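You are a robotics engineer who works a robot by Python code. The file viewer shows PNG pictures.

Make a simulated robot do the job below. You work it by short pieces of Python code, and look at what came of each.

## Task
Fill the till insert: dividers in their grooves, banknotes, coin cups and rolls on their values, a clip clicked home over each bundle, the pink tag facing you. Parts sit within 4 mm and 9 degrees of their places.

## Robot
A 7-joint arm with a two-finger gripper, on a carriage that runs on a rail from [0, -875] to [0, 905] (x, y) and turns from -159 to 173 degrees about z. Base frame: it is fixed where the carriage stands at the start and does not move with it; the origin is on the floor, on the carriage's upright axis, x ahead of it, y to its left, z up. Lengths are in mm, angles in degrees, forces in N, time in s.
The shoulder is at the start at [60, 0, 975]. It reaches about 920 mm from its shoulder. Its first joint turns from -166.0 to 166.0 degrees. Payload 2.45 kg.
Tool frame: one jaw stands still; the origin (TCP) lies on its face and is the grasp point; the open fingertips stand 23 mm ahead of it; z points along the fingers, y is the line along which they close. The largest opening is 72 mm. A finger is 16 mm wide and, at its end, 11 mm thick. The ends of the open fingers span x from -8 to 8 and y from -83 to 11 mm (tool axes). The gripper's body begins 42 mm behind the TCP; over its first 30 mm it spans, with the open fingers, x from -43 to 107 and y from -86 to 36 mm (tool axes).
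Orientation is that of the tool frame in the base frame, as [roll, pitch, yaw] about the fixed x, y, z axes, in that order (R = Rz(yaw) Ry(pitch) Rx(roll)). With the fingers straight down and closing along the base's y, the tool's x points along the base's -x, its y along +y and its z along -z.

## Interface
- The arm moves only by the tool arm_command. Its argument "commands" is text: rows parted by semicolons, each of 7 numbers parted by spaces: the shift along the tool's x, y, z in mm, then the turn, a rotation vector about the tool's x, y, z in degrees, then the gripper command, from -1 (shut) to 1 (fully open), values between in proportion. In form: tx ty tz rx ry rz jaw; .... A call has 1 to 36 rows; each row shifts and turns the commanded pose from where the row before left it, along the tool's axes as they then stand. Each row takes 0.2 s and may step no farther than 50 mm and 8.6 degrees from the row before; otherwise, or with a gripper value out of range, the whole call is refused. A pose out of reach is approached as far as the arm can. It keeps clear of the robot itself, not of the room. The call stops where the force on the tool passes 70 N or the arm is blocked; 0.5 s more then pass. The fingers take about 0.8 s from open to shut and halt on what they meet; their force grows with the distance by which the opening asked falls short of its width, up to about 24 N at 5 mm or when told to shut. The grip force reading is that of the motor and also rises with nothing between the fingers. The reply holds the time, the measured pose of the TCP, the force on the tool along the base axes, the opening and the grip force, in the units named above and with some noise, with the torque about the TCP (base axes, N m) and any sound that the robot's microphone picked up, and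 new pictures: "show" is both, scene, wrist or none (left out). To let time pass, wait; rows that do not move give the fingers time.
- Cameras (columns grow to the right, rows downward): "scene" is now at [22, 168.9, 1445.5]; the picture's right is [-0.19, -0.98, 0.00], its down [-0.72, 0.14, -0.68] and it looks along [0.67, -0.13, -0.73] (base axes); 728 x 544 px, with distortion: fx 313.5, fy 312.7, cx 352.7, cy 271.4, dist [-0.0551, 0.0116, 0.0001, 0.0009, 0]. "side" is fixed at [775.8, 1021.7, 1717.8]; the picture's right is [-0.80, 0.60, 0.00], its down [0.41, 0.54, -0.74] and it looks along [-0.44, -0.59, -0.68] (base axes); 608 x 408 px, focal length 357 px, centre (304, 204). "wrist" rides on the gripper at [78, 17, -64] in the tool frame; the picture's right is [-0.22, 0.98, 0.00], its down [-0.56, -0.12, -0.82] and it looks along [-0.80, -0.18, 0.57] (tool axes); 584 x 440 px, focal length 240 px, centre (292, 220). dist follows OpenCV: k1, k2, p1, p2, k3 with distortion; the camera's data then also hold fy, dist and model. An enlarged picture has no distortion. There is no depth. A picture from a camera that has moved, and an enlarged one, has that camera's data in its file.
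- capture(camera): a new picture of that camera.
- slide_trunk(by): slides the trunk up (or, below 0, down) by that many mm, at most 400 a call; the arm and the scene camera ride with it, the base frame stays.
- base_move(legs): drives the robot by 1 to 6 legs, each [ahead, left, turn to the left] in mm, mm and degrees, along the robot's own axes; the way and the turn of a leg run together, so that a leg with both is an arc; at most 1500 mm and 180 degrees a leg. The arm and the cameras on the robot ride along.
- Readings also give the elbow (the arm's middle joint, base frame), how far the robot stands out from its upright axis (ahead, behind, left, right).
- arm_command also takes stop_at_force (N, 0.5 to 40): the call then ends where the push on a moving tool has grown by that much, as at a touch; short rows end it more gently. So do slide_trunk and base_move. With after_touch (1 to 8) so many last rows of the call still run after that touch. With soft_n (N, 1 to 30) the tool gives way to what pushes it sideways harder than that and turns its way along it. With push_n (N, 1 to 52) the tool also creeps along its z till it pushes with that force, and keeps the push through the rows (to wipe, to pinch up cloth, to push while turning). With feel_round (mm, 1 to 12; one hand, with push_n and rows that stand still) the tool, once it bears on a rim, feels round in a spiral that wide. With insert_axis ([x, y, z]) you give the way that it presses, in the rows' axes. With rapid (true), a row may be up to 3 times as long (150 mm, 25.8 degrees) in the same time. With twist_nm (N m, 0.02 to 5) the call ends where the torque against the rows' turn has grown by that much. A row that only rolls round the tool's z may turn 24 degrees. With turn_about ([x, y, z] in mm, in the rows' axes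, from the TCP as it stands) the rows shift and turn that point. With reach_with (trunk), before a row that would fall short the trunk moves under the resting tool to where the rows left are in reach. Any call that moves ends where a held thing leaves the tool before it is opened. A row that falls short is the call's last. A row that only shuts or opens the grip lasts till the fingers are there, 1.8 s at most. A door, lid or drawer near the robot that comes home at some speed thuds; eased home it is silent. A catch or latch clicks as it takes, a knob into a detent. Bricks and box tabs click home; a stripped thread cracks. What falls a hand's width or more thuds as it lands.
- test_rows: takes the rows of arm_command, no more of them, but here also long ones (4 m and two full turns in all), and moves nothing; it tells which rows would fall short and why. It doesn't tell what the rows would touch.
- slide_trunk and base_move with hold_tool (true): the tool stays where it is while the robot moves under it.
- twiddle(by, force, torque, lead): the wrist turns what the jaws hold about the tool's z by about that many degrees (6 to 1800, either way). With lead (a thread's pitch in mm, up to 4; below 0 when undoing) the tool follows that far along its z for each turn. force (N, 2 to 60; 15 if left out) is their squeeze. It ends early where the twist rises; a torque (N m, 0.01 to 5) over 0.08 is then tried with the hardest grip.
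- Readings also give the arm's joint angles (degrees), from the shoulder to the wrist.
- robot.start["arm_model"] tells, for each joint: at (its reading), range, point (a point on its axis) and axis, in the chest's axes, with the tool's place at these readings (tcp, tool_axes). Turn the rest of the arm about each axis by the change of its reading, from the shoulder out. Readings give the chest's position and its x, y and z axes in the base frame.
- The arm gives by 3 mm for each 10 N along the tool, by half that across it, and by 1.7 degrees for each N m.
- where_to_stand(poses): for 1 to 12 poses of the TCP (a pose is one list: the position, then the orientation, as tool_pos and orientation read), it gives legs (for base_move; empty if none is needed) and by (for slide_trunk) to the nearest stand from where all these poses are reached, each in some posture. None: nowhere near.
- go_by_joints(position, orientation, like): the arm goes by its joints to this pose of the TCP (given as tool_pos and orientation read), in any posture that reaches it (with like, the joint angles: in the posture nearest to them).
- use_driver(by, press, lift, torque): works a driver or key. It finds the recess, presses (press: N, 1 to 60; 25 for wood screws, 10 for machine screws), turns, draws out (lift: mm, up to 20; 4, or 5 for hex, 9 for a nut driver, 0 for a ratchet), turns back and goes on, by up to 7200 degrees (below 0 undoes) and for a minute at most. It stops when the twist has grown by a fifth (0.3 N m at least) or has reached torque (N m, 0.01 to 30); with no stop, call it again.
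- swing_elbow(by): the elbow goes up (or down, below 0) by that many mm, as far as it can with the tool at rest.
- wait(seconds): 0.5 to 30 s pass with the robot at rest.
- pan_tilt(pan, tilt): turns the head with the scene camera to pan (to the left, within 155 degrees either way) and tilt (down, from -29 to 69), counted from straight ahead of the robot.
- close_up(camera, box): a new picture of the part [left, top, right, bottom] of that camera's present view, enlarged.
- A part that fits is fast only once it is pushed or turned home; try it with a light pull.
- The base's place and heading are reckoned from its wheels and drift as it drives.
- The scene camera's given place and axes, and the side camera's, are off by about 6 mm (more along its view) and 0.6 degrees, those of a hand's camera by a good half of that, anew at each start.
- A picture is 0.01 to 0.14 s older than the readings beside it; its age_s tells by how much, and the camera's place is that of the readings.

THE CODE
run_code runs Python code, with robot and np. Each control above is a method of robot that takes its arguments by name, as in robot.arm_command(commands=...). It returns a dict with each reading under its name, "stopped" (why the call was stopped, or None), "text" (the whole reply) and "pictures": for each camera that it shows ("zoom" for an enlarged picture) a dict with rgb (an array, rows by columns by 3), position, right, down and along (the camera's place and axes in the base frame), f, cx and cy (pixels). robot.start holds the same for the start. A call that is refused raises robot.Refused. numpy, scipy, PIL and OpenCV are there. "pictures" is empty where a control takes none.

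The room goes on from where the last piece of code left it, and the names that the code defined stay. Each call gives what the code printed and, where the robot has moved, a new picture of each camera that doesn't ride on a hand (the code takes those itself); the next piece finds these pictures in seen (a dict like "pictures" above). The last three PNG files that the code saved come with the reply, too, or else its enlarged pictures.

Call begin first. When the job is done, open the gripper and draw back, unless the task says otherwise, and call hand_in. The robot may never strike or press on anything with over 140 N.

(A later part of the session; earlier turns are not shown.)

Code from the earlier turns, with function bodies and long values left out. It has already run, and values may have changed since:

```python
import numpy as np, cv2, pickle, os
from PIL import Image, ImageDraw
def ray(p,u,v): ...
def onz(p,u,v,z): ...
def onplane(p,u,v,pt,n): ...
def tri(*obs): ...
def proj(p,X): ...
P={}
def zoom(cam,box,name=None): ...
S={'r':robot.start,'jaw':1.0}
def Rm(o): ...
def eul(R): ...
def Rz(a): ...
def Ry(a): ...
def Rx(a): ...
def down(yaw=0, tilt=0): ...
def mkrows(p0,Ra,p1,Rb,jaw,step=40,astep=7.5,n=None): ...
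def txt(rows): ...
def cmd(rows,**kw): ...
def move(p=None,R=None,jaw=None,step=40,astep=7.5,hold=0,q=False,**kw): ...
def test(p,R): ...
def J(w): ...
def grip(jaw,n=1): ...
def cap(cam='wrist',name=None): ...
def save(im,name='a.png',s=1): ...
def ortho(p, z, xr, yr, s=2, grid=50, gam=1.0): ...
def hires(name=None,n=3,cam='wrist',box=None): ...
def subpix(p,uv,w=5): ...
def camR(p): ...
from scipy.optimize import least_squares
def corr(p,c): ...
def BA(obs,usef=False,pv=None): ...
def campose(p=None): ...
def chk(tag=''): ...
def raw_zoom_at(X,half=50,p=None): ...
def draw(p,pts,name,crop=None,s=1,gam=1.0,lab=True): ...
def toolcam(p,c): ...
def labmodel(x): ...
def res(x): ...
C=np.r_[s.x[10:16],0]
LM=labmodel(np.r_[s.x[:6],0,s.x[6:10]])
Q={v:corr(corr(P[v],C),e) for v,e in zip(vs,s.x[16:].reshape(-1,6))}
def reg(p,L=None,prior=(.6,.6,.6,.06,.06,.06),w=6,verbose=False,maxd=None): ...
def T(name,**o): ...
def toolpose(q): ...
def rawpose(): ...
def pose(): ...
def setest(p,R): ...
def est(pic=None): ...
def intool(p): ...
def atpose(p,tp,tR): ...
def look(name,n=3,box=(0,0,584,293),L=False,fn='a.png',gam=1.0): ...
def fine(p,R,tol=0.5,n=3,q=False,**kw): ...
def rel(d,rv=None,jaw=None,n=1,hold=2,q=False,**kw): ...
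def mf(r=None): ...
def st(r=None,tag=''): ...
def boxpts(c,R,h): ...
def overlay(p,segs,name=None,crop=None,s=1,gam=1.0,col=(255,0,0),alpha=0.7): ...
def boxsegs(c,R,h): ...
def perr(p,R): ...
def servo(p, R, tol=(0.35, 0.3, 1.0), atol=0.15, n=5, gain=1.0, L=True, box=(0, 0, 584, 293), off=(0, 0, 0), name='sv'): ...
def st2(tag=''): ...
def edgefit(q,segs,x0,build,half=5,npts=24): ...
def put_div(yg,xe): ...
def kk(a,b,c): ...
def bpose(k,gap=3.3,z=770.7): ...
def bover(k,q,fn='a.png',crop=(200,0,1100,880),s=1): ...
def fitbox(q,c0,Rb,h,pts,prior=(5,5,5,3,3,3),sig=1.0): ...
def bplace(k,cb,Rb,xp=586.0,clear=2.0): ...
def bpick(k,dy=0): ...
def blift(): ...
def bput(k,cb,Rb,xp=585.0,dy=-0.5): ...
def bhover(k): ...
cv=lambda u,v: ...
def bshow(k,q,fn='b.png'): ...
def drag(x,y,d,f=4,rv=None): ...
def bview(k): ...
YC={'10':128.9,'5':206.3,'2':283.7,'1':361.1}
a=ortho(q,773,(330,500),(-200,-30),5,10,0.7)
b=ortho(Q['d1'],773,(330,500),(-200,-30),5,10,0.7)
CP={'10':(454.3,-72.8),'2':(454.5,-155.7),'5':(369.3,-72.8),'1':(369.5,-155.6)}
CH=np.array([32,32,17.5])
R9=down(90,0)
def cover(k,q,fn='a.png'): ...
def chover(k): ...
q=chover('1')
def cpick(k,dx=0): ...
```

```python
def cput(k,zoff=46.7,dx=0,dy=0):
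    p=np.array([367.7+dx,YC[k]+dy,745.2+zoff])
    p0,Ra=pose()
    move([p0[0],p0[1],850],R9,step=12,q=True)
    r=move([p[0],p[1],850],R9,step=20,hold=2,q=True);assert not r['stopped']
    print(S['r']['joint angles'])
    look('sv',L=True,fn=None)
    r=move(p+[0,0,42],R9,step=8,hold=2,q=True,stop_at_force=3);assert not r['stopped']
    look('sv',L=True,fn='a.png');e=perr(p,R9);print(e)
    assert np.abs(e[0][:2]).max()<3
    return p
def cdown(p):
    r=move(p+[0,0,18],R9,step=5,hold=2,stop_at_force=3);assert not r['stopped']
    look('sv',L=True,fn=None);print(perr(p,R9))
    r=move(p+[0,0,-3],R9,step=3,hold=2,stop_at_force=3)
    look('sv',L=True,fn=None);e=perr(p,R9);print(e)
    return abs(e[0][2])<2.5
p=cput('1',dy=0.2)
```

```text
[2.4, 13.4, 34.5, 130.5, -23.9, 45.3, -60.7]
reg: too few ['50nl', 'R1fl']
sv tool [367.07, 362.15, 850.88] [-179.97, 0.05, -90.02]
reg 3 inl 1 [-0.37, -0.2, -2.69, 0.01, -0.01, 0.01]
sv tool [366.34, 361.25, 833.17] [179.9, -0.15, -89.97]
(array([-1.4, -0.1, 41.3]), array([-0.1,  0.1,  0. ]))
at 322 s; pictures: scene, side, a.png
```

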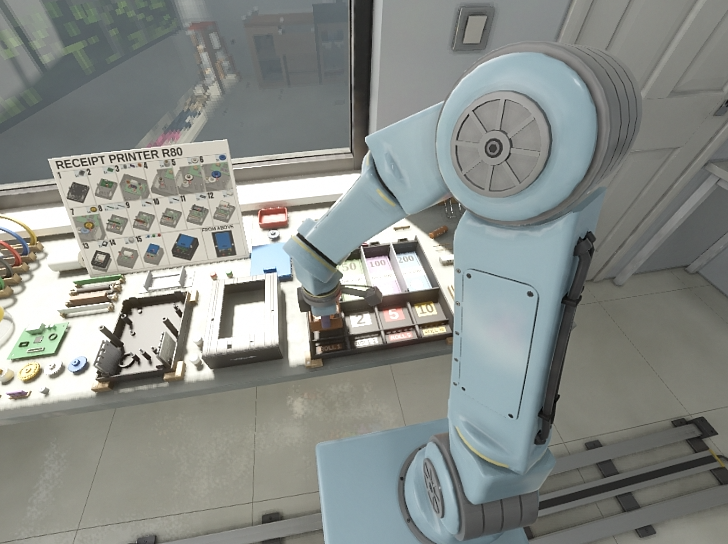

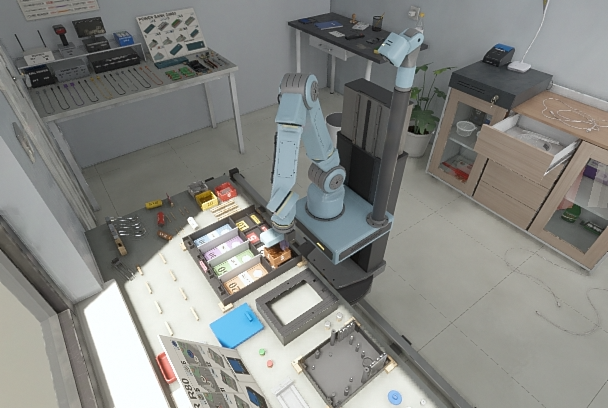

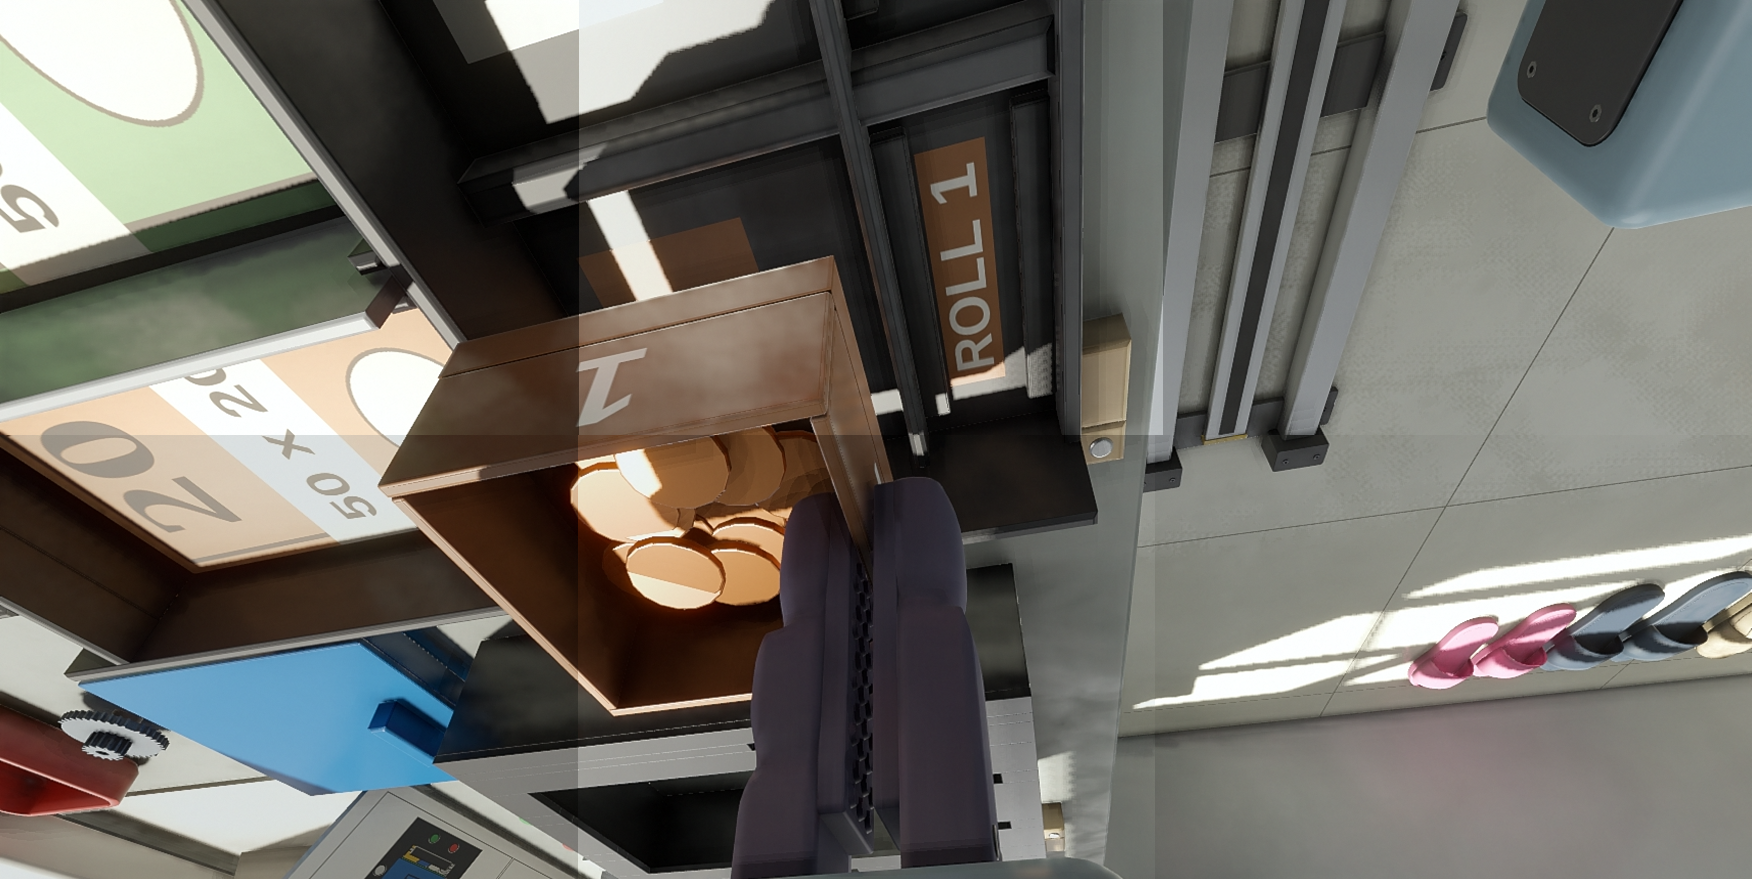

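```python
def reg(p,L=None,prior=(.7,.7,.7,.08,.08,.08),w=6,verbose=False):
    L=L or LM
    q=corr(p,C);g=np.asarray(p['rgb']).max(2).astype(np.float32);g=cv2.GaussianBlur(255*(g/255)**0.6,(0,0),0.7);H,W=g.shape
    ks=[];U=[]
    for k,X in L.items():
        if (X-q['position'])@q['along']<20: continue
        uv=proj(q,X)
        if not(14<uv[0]<W-14 and 14<uv[1]<H-14):continue
        c=cv2.cornerSubPix(g,np.array([[uv]],np.float32)-0.5,(w+3,w+3),(-1,-1),(3,40,0.01))
        c=cv2.cornerSubPix(g,c,(4,4),(-1,-1),(3,40,0.01))[0,0]+0.5
        pt=g[int(c[1])-4:int(c[1])+5,int(c[0])-4:int(c[0])+5]
        if pt.size<81: continue
        ev=cv2.cornerMinEigenVal(np.ascontiguousarray(pt),5)[4,4]
        if np.linalg.norm(c-uv)>1e-3 and ev>2: ks.append(k);U.append(c)
    S['reg']=False
    if len(ks)<3: 
        if verbose:print('reg: too few',ks)
        return q
    X=np.array([L[k] for k in ks]);U=np.array(U)
    f=lambda e:np.r_[(proj(corr(q,e),X)-U).ravel()/0.6,e/np.array(prior)]
    s=least_squares(f,np.zeros(6),loss='soft_l1');s=least_squares(f,s.x,loss='cauchy')
    err=np.linalg.norm(proj(corr(q,s.x),X)-U,axis=1);S['reg']=(err<1.6).sum()>=3
    if verbose:print('reg',len(ks),'inl',int((err<1.6).sum()),np.round(s.x,2).tolist(),end=' | ')
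    return corr(q,s.x) if S['reg'] else q
def look(name,n=3,box=(0,0,584,293),L=False,fn='a.png',gam=1.0):
    p=hires(name,n,box=list(box));S['reg']=False
    if L is not False:
        q=reg(p,L if isinstance(L,dict) else None,verbose=True);setest(*toolpose(q))
    if not S['reg']:
        tp,tR=est(p);q=atpose(p,tp,tR)
    Q[name]=q;tp,tR=pose();print(name,'tool',np.round(tp,2).tolist(),np.round(eul(tR),2).tolist())
    if fn:
        im=p['rgb'][box[1]*n:box[3]*n,box[0]*n:box[2]*n]
        save((255*(im/255.)**gam),fn)
    return q
look('sv',L=True,fn=None)
def crelease(k):
    grip(J(9));rel([-3,0,0],q=True);rel([0,0,55],n=5,q=True)
    q=look('u'+k,L=True,fn=None)
    overlay(q,boxsegs([399.7,YC[k],762.7],np.eye(3),CH),'a.png',[300,50,1150,700],1,0.7)
if cdown(p): crelease('1')
```

```text
reg: too few ['1nl', 'R1fl']
sv tool [366.97, 361.47, 833.55] [179.9, -0.15, -89.97]
 p [369.5 361.9 809.6] o [-179.9    0.1  -90. ] F [-0.1 -0.2 -1. ] T [-0.02, 0.02, 0.01] w 2.5 gf 20.8  
reg 10 inl 4 [-0.17, -0.07, 1.34, -0.0, -0.01, 0.01] | sv tool [368.36, 363.15, 809.85] [-179.99, -0.03, -90.04]
(array([ 0.7,  1.9, 17.9]), array([-0., -0., -0.]))
 p [368.1 360.3 792.6] o [-179.9    0.   -90. ] F [-0.4 -0.2  0.3] T [-0.02, 0.03, -0.03] w 2.5 gf 20.7 stopped in row 9: the force on the tool changed by as much as was aske 
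reg 3 inl 1 [0.45, 0.05, 1.74, -0.0, 0.0, 0.0] | sv tool [367.88, 360.12, 792.64] [-179.99, -0.03, -89.94]
(array([ 0.2, -1.2,  0.7]), array([-0. , -0. ,  0.1]))
 p [368.  360.3 792.6] o [-179.9    0.   -90. ] F [-0.  -0.1 -0. ] T [0.02, 0.01, -0.02] w 7.7 gf 0.0  
reg: too few ['50nl', 'R1fl']
u1 tool [366.17, 359.78, 847.47] [179.99, -0.1, -89.99]
at 329 s; pictures: scene, side, a.png
```

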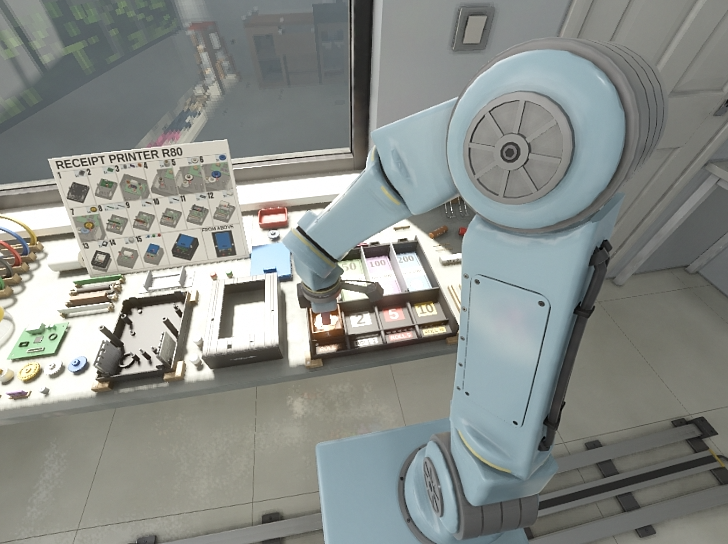

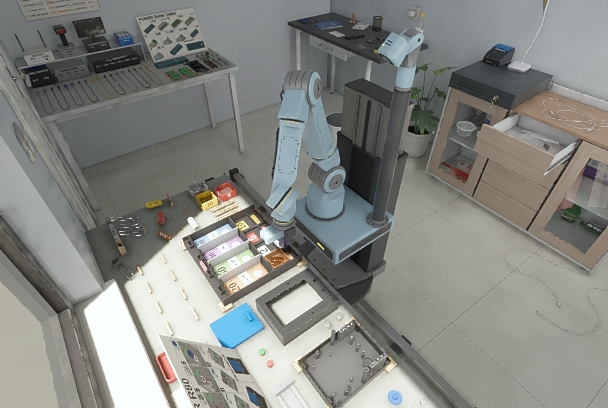

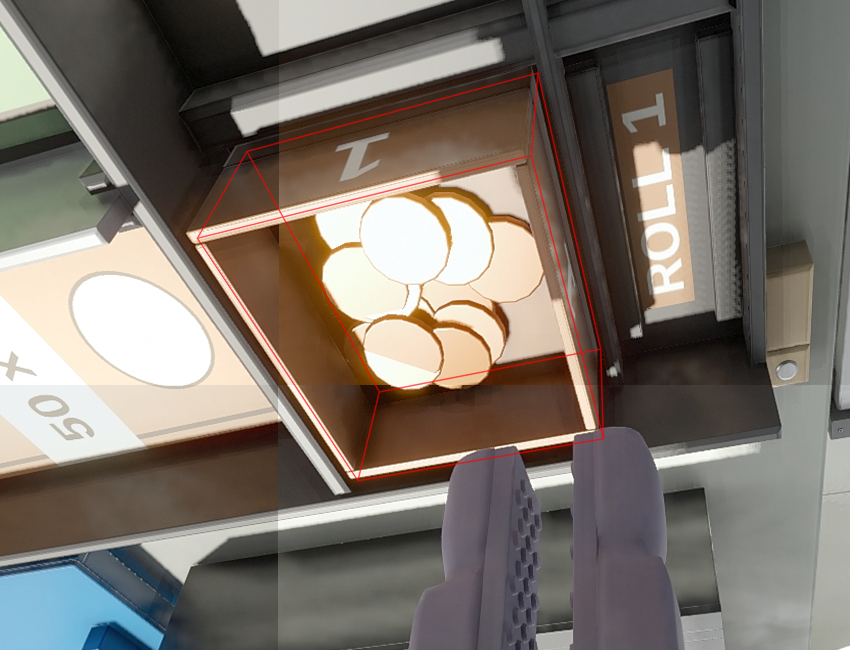

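```python
move([350,-72,850],R9,jaw=J(10),q=True)
q=chover('5')
```

```text
fine 3 err [-0.7  1.1  0. ] [-0.09, -0.01, 0.28] F [-0.2, 0.8, -1.0] w 10.0
sv tool [333.09, -71.73, 806.04] [-179.99, -0.09, -89.72]
at 335 s; pictures: scene, side, a.png
```

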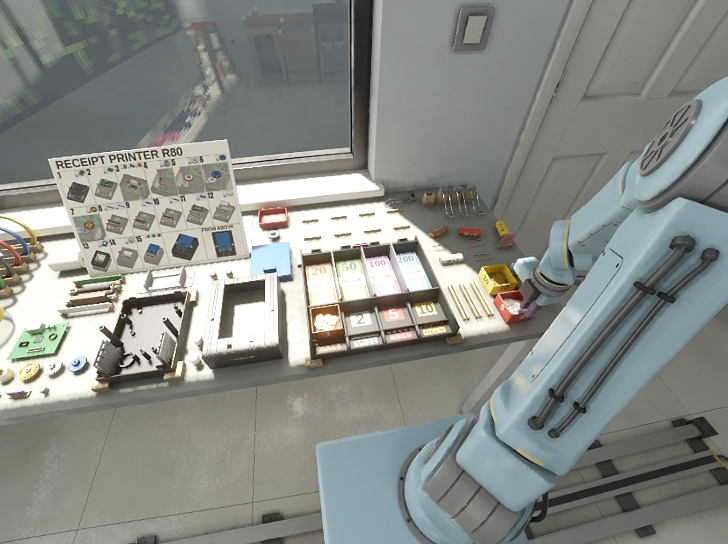

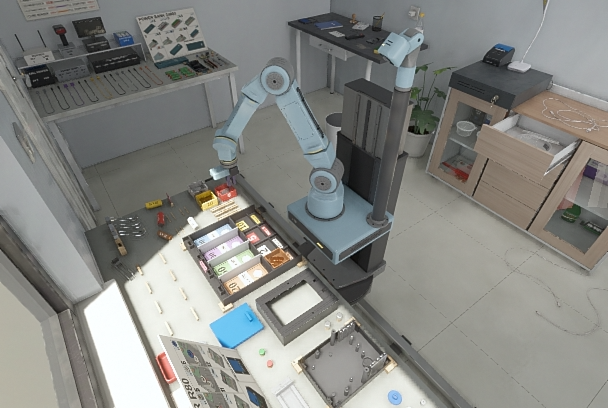

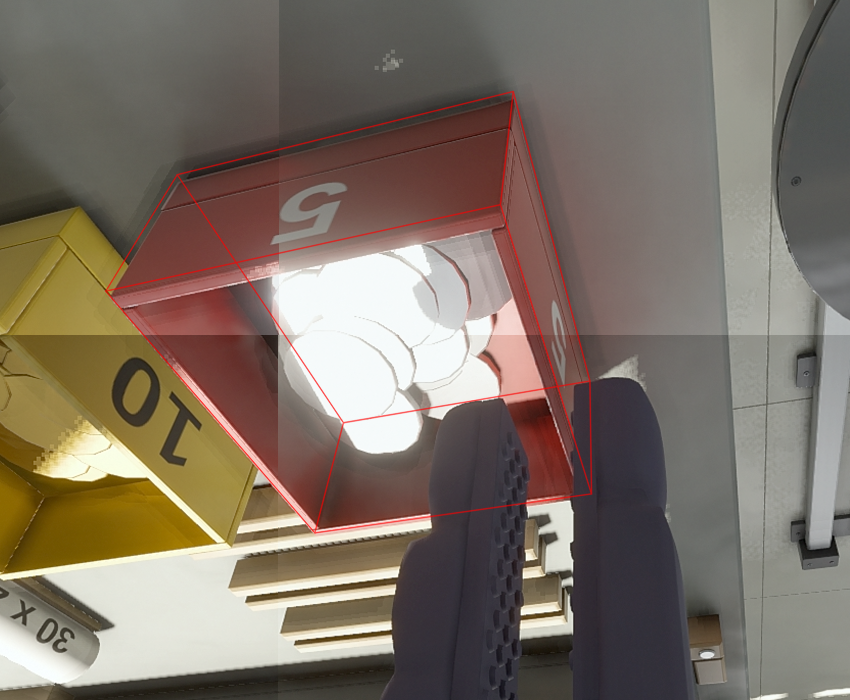

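```python
CP['5']=(369.3,-72.0)
qt=cpick('5')
```

```text
p [335.1 -72.9 784.5] o [-179.9   -0.2  -90.4] F [-0.1 -0.2  0.3] T [0.02, 0.02, 0.0] w 10.0 gf 0.1  
 p [335.7 -73.4 784.7] o [179.8   0.4 -89.7] F [-0.1 -0.1 -0.1] T [-0.02, -0.02, -0.01] w 2.5 gf 20.8  
 p [335.7 -73.4 784.7] o [179.8   0.4 -89.7] F [0.4 0.  0.1] T [0.01, -0.01, -0.01] w 2.5 gf 20.7  
[336.8 -73.8 784.6]
 p [338.1 -71.7 794.5] o [179.7   0.4 -89.7] F [ 0.3  0.  -0.9] T [0.01, 0.03, -0.02] w 2.5 gf 21.3  
sv tool [337.51, -72.25, 795.23] [179.63, 0.3, -89.88]
at 340 s; pictures: scene, side, a.png
```

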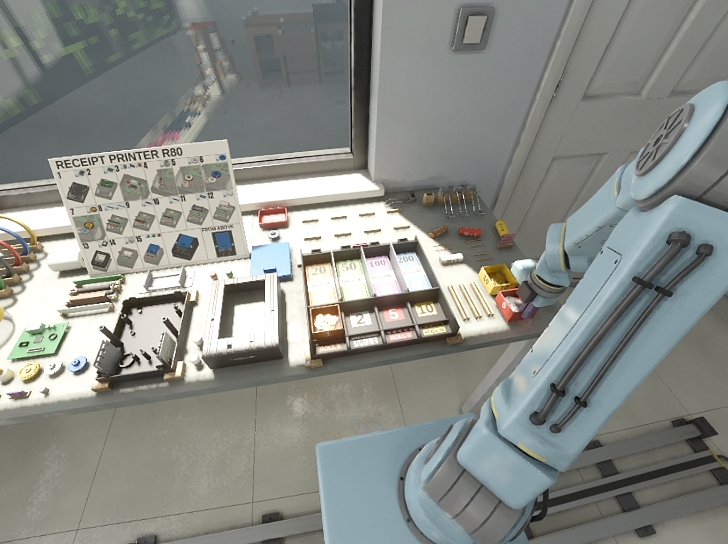

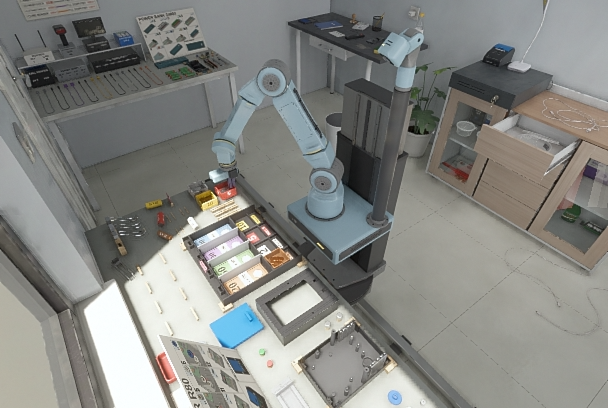

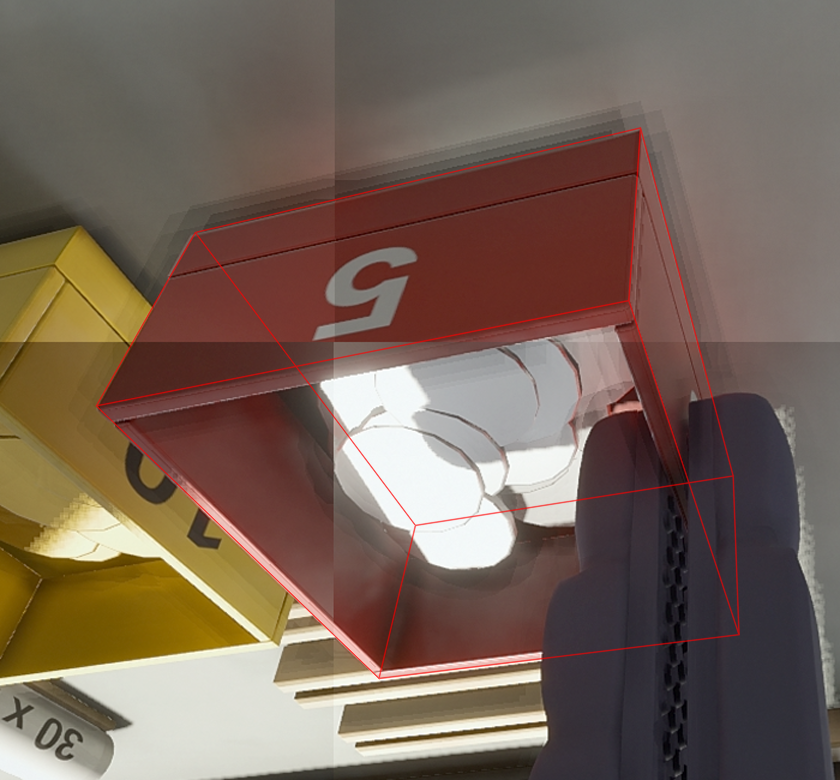

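```python
def cput(k,zoff=46.7,dx=-0.3,dy=0):
    p=np.array([367.7+dx,YC[k]+dy,745.2+zoff])
    p0,Ra=pose()
    move([p0[0],p0[1],850],R9,step=12,q=True)
    r=move([p[0],p[1],850],R9,step=20,hold=2,q=True);assert not r['stopped']
    est()
    r=move(p+[0,0,42],R9,step=8,hold=2,q=True,stop_at_force=3);assert not r['stopped']
    look('sv',L=True,fn=None);e=perr(p,R9);print(e)
    assert np.abs(e[0][:2]).max()<3
    return p
p=cput('5',dy=-0.3)
if cdown(p):
    crelease('5');os.replace('a.png','b.png');Image.open('b.png').save('b.png')
    move([400,-155,855],R9,jaw=J(10),q=True)
    q=chover('2');print(S['r']['joint angles'])
```

```text
reg 17 inl 9 [0.57, -0.35, 0.95, -0.01, 0.02, 0.0] | sv tool [366.29, 205.89, 833.1] [179.66, 0.01, -89.71]
(array([-1.1, -0.1, 41.2]), array([0. , 0.3, 0.3]))
 p [368.4 206.2 809. ] o [-179.8    0.4  -89.8] F [ 0.2 -0.6 -1.1] T [0.0, 0.04, -0.01] w 2.5 gf 20.7  
reg 14 inl 3 [-0.65, -0.08, 2.22, -0.0, 0.07, 0.3] | sv tool [367.42, 206.71, 807.85] [179.92, 0.5, -89.84]
(array([ 0. ,  0.7, 15.9]), array([0.5, 0.1, 0.2]))
 p [369.8 204.4 793. ] o [-179.9    0.   -89.9] F [0.4 0.  0. ] T [-0.01, 0.01, -0.01] w 2.5 gf 21.2 stopped in row 8: the force on the tool changed by as much as was aske 
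reg 9 inl 5 [0.28, 0.21, 1.98, 0.01, -0.06, 0.04] | sv tool [367.68, 206.13, 792.49] [179.99, 0.03, -89.91]
(array([0.3, 0.1, 0.6]), array([0. , 0. , 0.1]))
 p [369.8 204.4 793. ] o [-179.9    0.   -89.9] F [-0.3 -0.1 -0.1] T [-0.03, 0.02, -0.02] w 7.9 gf 0.1  
reg 14 inl 8 [0.15, 0.25, 0.67, -0.04, 0.22, 0.0] | u5 tool [363.72, 208.09, 847.67] [179.83, -0.01, -89.73]
fine 3 err [-0.3 -0.4  1. ] [0.11, -0.03, 0.11] F [-0.8, -0.6, -0.1] w 10.3
sv tool [418.67, -156.1, 807.04] [-179.97, 0.11, -89.89]
[53.3, 33.3, 11.8, 103.0, -22.7, 52.0, -140.6]
at 359 s; pictures: scene, side, b.png, a.png
```

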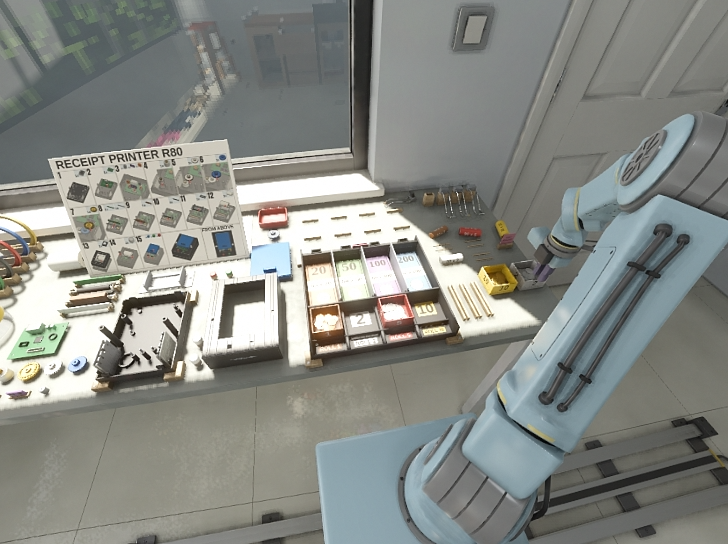

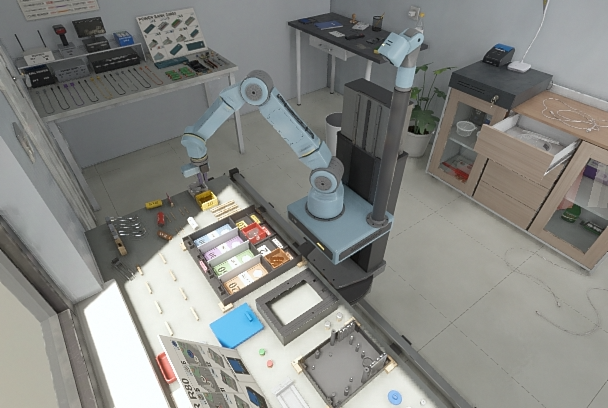

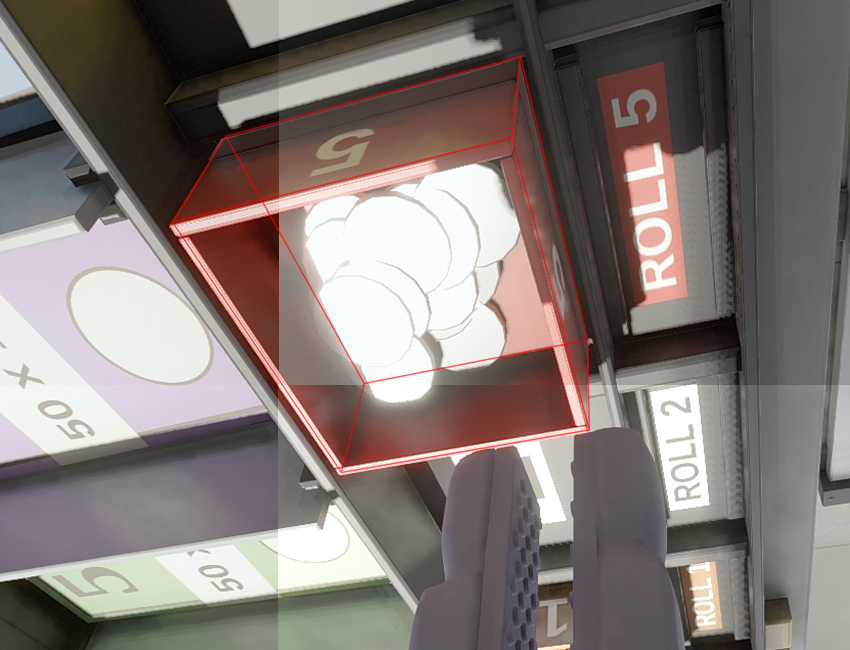

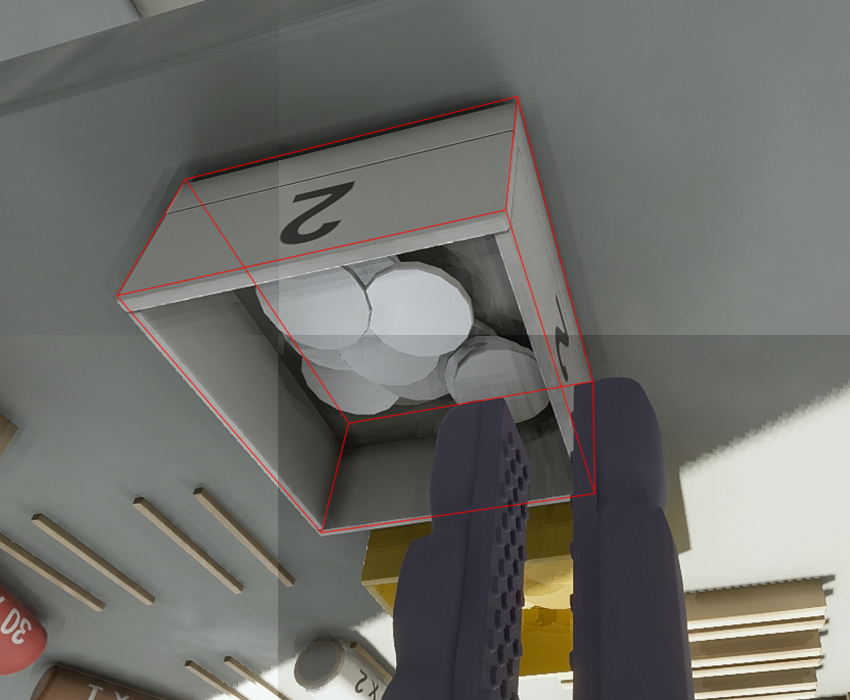

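```python
CP['2']=(454.5,-155.0)
qt=cpick('2')
```

```text
p [ 419.9 -155.3  785.1] o [-179.9    0.2  -89.9] F [0.4 0.1 0. ] T [0.04, 0.01, -0.01] w 10.3 gf 0.0  
 p [ 422.9 -154.7  786.2] o [-179.9    0.1  -90.3] F [0.  0.  0.1] T [0.0, 0.0, 0.04] w 2.4 gf 21.0  
 p [ 422.9 -154.7  786.2] o [-179.9    0.1  -90.3] F [0.7 0.1 0.2] T [-0.03, 0.01, -0.05] w 2.4 gf 21.3  
[ 422.8 -154.3  786. ]
 p [ 422.8 -155.2  793.7] o [180.    0.1 -90.3] F [-0.1  0.2 -1.2] T [0.0, 0.0, 0.02] w 2.4 gf 20.4  
sv tool [422.08, -155.46, 792.82] [179.96, 0.09, -90.48]
at 365 s; pictures: scene, side, a.png
```

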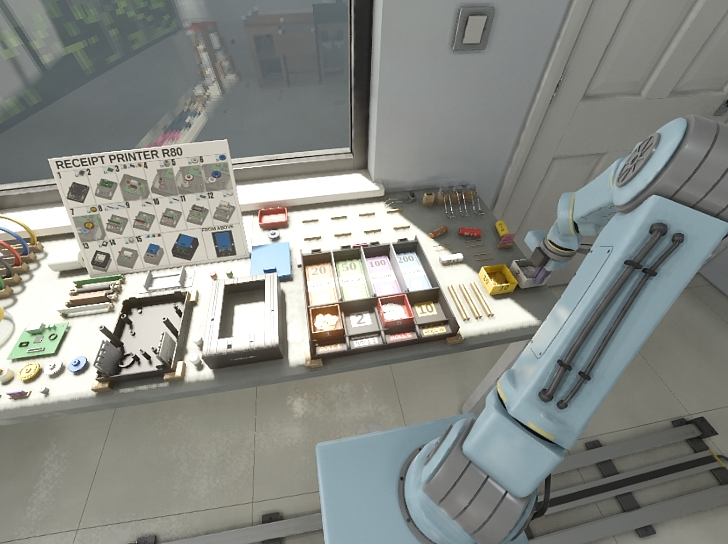

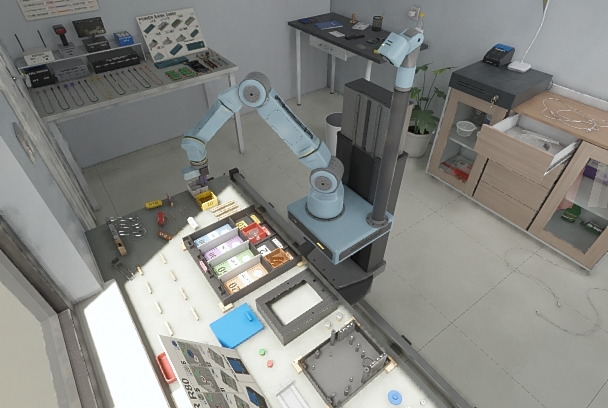

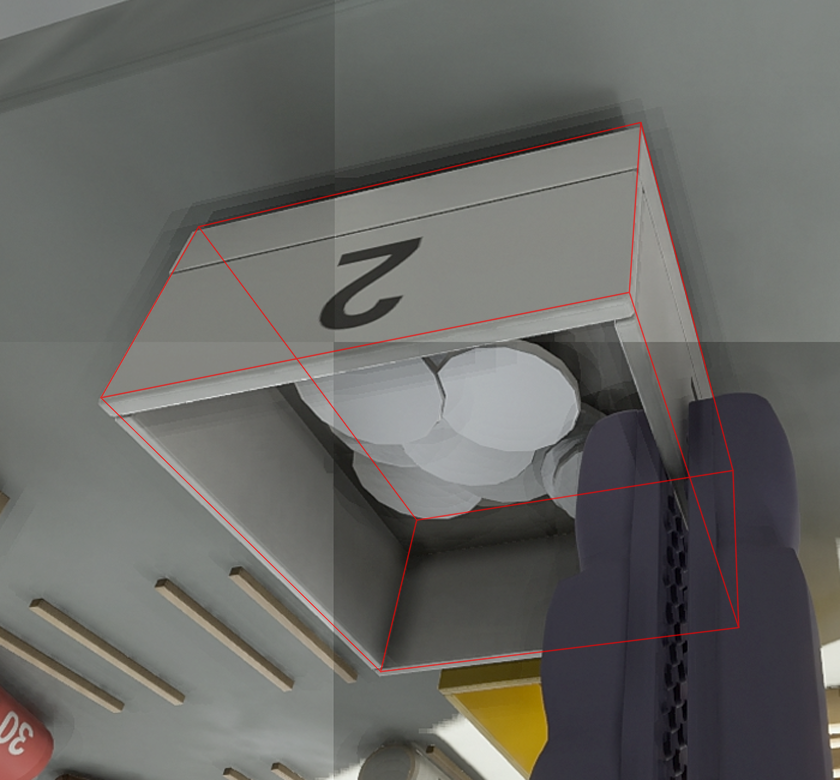

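```python
p=cput('2',zoff=47.2,dy=-0.2)
if cdown(p):
    crelease('2');Image.open('a.png').save('b.png')
    move([400,-72,855],R9,jaw=J(10),q=True)
    CP['10']=(454.3,-72.3)
    q=chover('10')
```

```text
reg 9 inl 5 [1.45, 0.12, 0.15, -0.04, 0.02, 0.0] | sv tool [368.26, 284.44, 836.1] [179.68, -0.17, -89.92]
(array([ 0.9,  0.9, 43.7]), array([-0.2,  0.3,  0.1]))
 p [369.9 282.2 810.1] o [-179.9   -0.2  -90. ] F [-0.   0.1 -1.4] T [0.01, 0.06, -0.03] w 2.4 gf 20.6  
reg 10 inl 4 [1.17, -1.42, 2.59, -0.01, -0.02, 0.03] | sv tool [368.31, 283.81, 809.22] [-179.94, -0.12, -89.99]
(array([ 0.9,  0.3, 16.8]), array([-0.1, -0.1,  0. ]))
 p [368.9 281.8 793.9] o [-179.8    0.2  -89.9] F [ 0.2 -0.2  0. ] T [-0.01, 0.03, 0.04] w 2.4 gf 20.7 stopped in row 8: the force on the tool changed by as much as was aske 
reg 9 inl 5 [0.93, 0.11, 0.87, -0.01, -0.02, 0.02] | sv tool [367.53, 283.62, 792.83] [-179.82, 0.13, -89.97]
(array([0.1, 0.1, 0.4]), array([ 0.1, -0.2,  0. ]))
 p [368.8 281.8 793.9] o [-179.8    0.2  -89.9] F [-0.5  0.1  0.1] T [0.01, -0.01, -0.03] w 7.9 gf 0.0  
reg 9 inl 2 [0.15, 0.97, 0.97, -0.03, 0.12, -0.04] | u2 tool [364.41, 282.01, 848.31] [-179.89, 0.13, -89.91]
fine 1 err [-0.2  0.4  0.6] [-0.13, -0.01, 0.06] F [0.1, 1.5, -0.5] w 9.9
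sv tool [418.6, -71.89, 806.57] [-179.99, -0.13, -89.94]
at 384 s; pictures: scene, side, b.png, a.png
```

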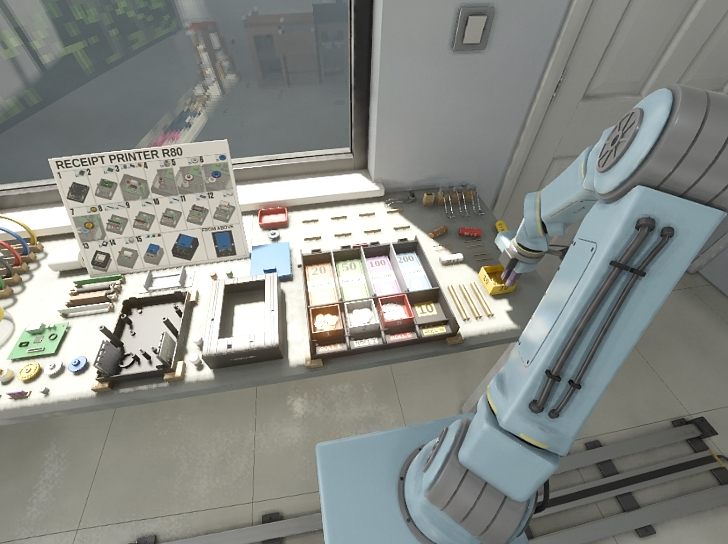

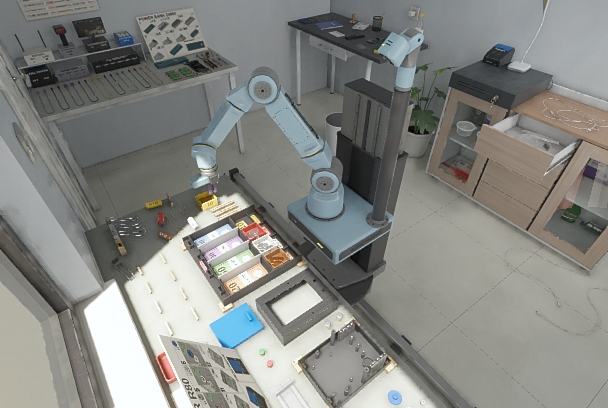

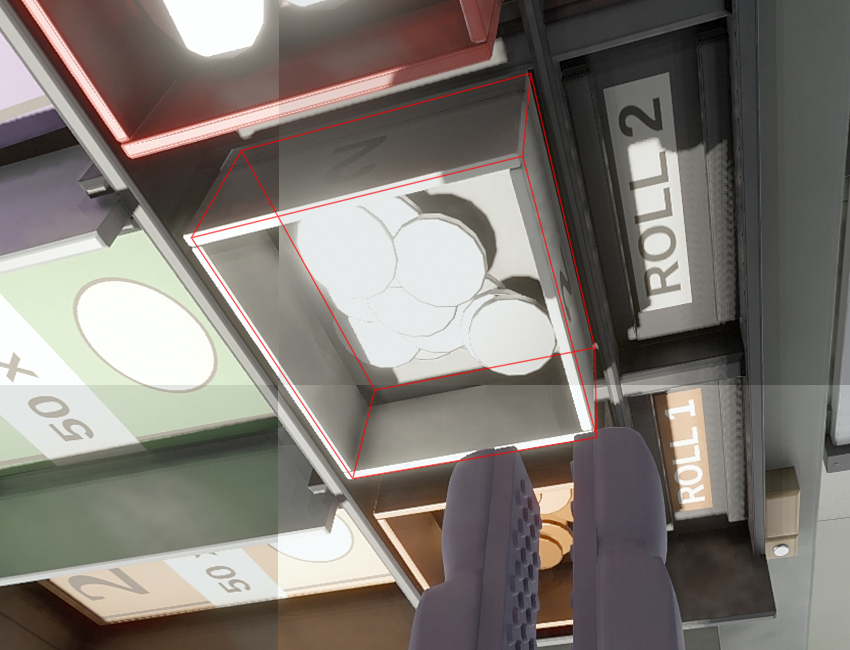

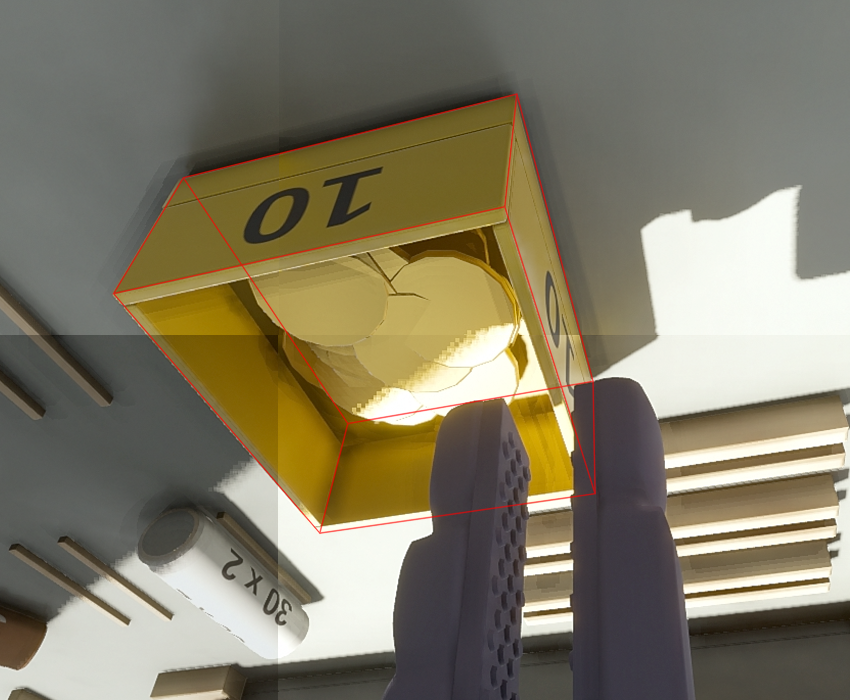

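```python
qt=cpick('10')
```

```text
p [418.  -73.6 784. ] o [-180.    -0.2  -89.9] F [ 0.1 -0.1 -0.2] T [-0.05, 0.02, 0.0] w 9.9 gf 0.1  
 p [423.2 -72.3 783.9] o [-179.9    0.4  -90. ] F [ 0.4 -0.2  0.2] T [-0.04, 0.04, 0.0] w 2.5 gf 21.4  
 p [423.2 -72.3 783.9] o [-179.9    0.4  -90. ] F [ 0.7 -0.3  0.2] T [0.02, 0.04, 0.01] w 2.5 gf 21.2  
[423.1 -72.  783.7]
 p [421.8 -71.3 792.3] o [-179.9    0.4  -90. ] F [ 0.2 -0.1 -1.1] T [0.01, 0.07, 0.0] w 2.5 gf 21.1  
sv tool [421.67, -71.69, 793.15] [179.92, 0.38, -89.98]
at 389 s; pictures: scene, side, a.png
```

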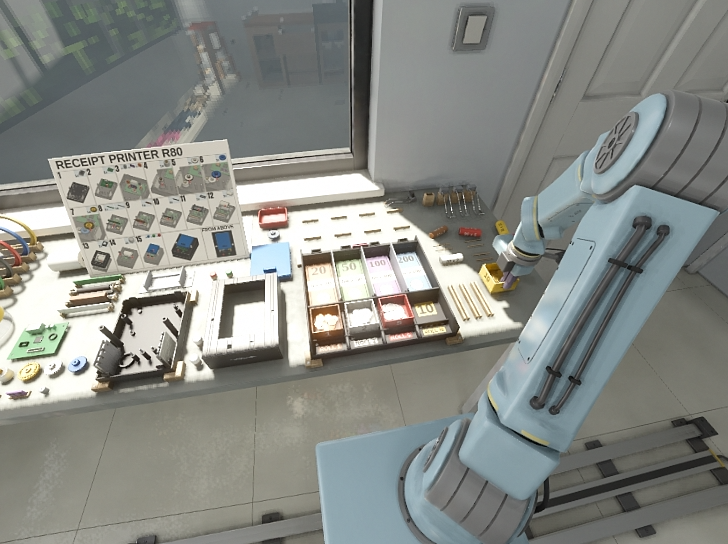

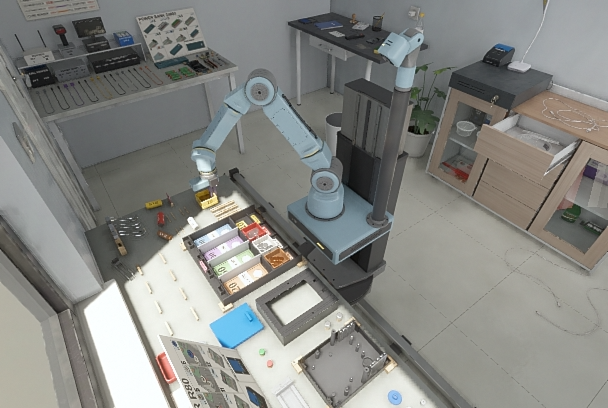

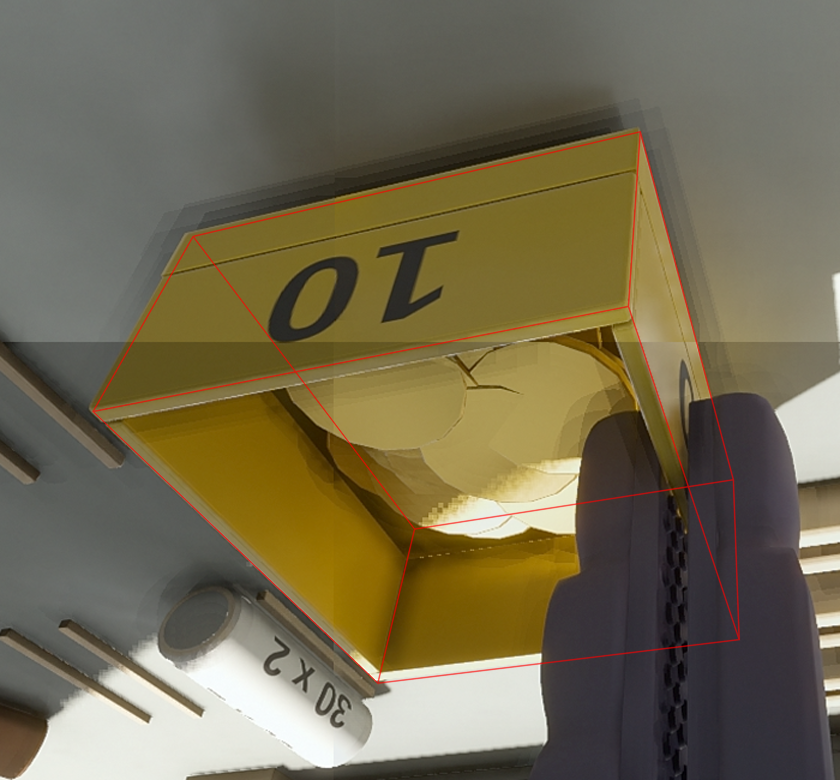

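```python
p=cput('10',zoff=45.9,dy=0.3)
if cdown(p):
    crelease('10');Image.open('a.png').save('b.png')
    move([500,-20,880],down(45,10),jaw=1,q=True)
    move([560,-40,865],down(0,10),hold=2,q=True)
    q=look('r0',fn='a.png')
    move([560,-160,865],down(0,10),hold=2,q=True)
    q=look('r1',fn='c.png')
```

```text
reg 19 inl 4 [-0.38, 0.42, 1.25, -0.02, 0.03, -0.04] | sv tool [367.08, 129.11, 832.02] [-179.67, -0.23, -89.97]
(array([-0.3, -0.1, 40.9]), array([-0.2, -0.3,  0. ]))
 p [369.1 127.8 809.2] o [-179.8   -0.2  -90. ] F [-0.1 -0.1 -1.1] T [0.0, 0.01, 0.03] w 2.5 gf 20.7  
reg 7 inl 2 [-0.09, -1.24, -0.02, -0.01, -0.0, -0.92] | sv tool [367.5, 129.25, 810.42] [-179.9, -0.23, -90.09]
(array([ 0.1,  0.1, 19.3]), array([-0.2, -0.1, -0.1]))
 p [367.7 128.1 791.9] o [179.9   0.2 -90.2] F [-0.4  0.  -1. ] T [0.0, 0.07, -0.03] w 2.5 gf 21.3 stopped in row 8: the force on the tool changed by as much as was aske 
reg 10 inl 4 [-0.23, -0.27, 0.8, 0.03, 0.05, 0.06] | sv tool [366.9, 127.86, 792.13] [179.69, 0.22, -90.08]
(array([-0.5, -1.3,  1. ]), array([ 0.2,  0.3, -0.1]))
 p [367.8 128.  792. ] o [179.9   0.2 -90.2] F [-0.  -0.1 -0.4] T [0.03, -0.01, -0.03] w 8.0 gf 0.1  
reg 12 inl 5 [0.1, -0.13, -0.24, 0.27, -0.02, 0.04] | u10 tool [363.52, 129.13, 848.02] [179.67, 0.01, -90.1]
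r0 tool [560.04, -39.3, 864.36] [179.78, -10.14, -179.93]
r1 tool [560.26, -161.56, 865.63] [179.73, -10.06, -179.82]
at 406 s; pictures: scene, side, b.png, a.png, c.png
```

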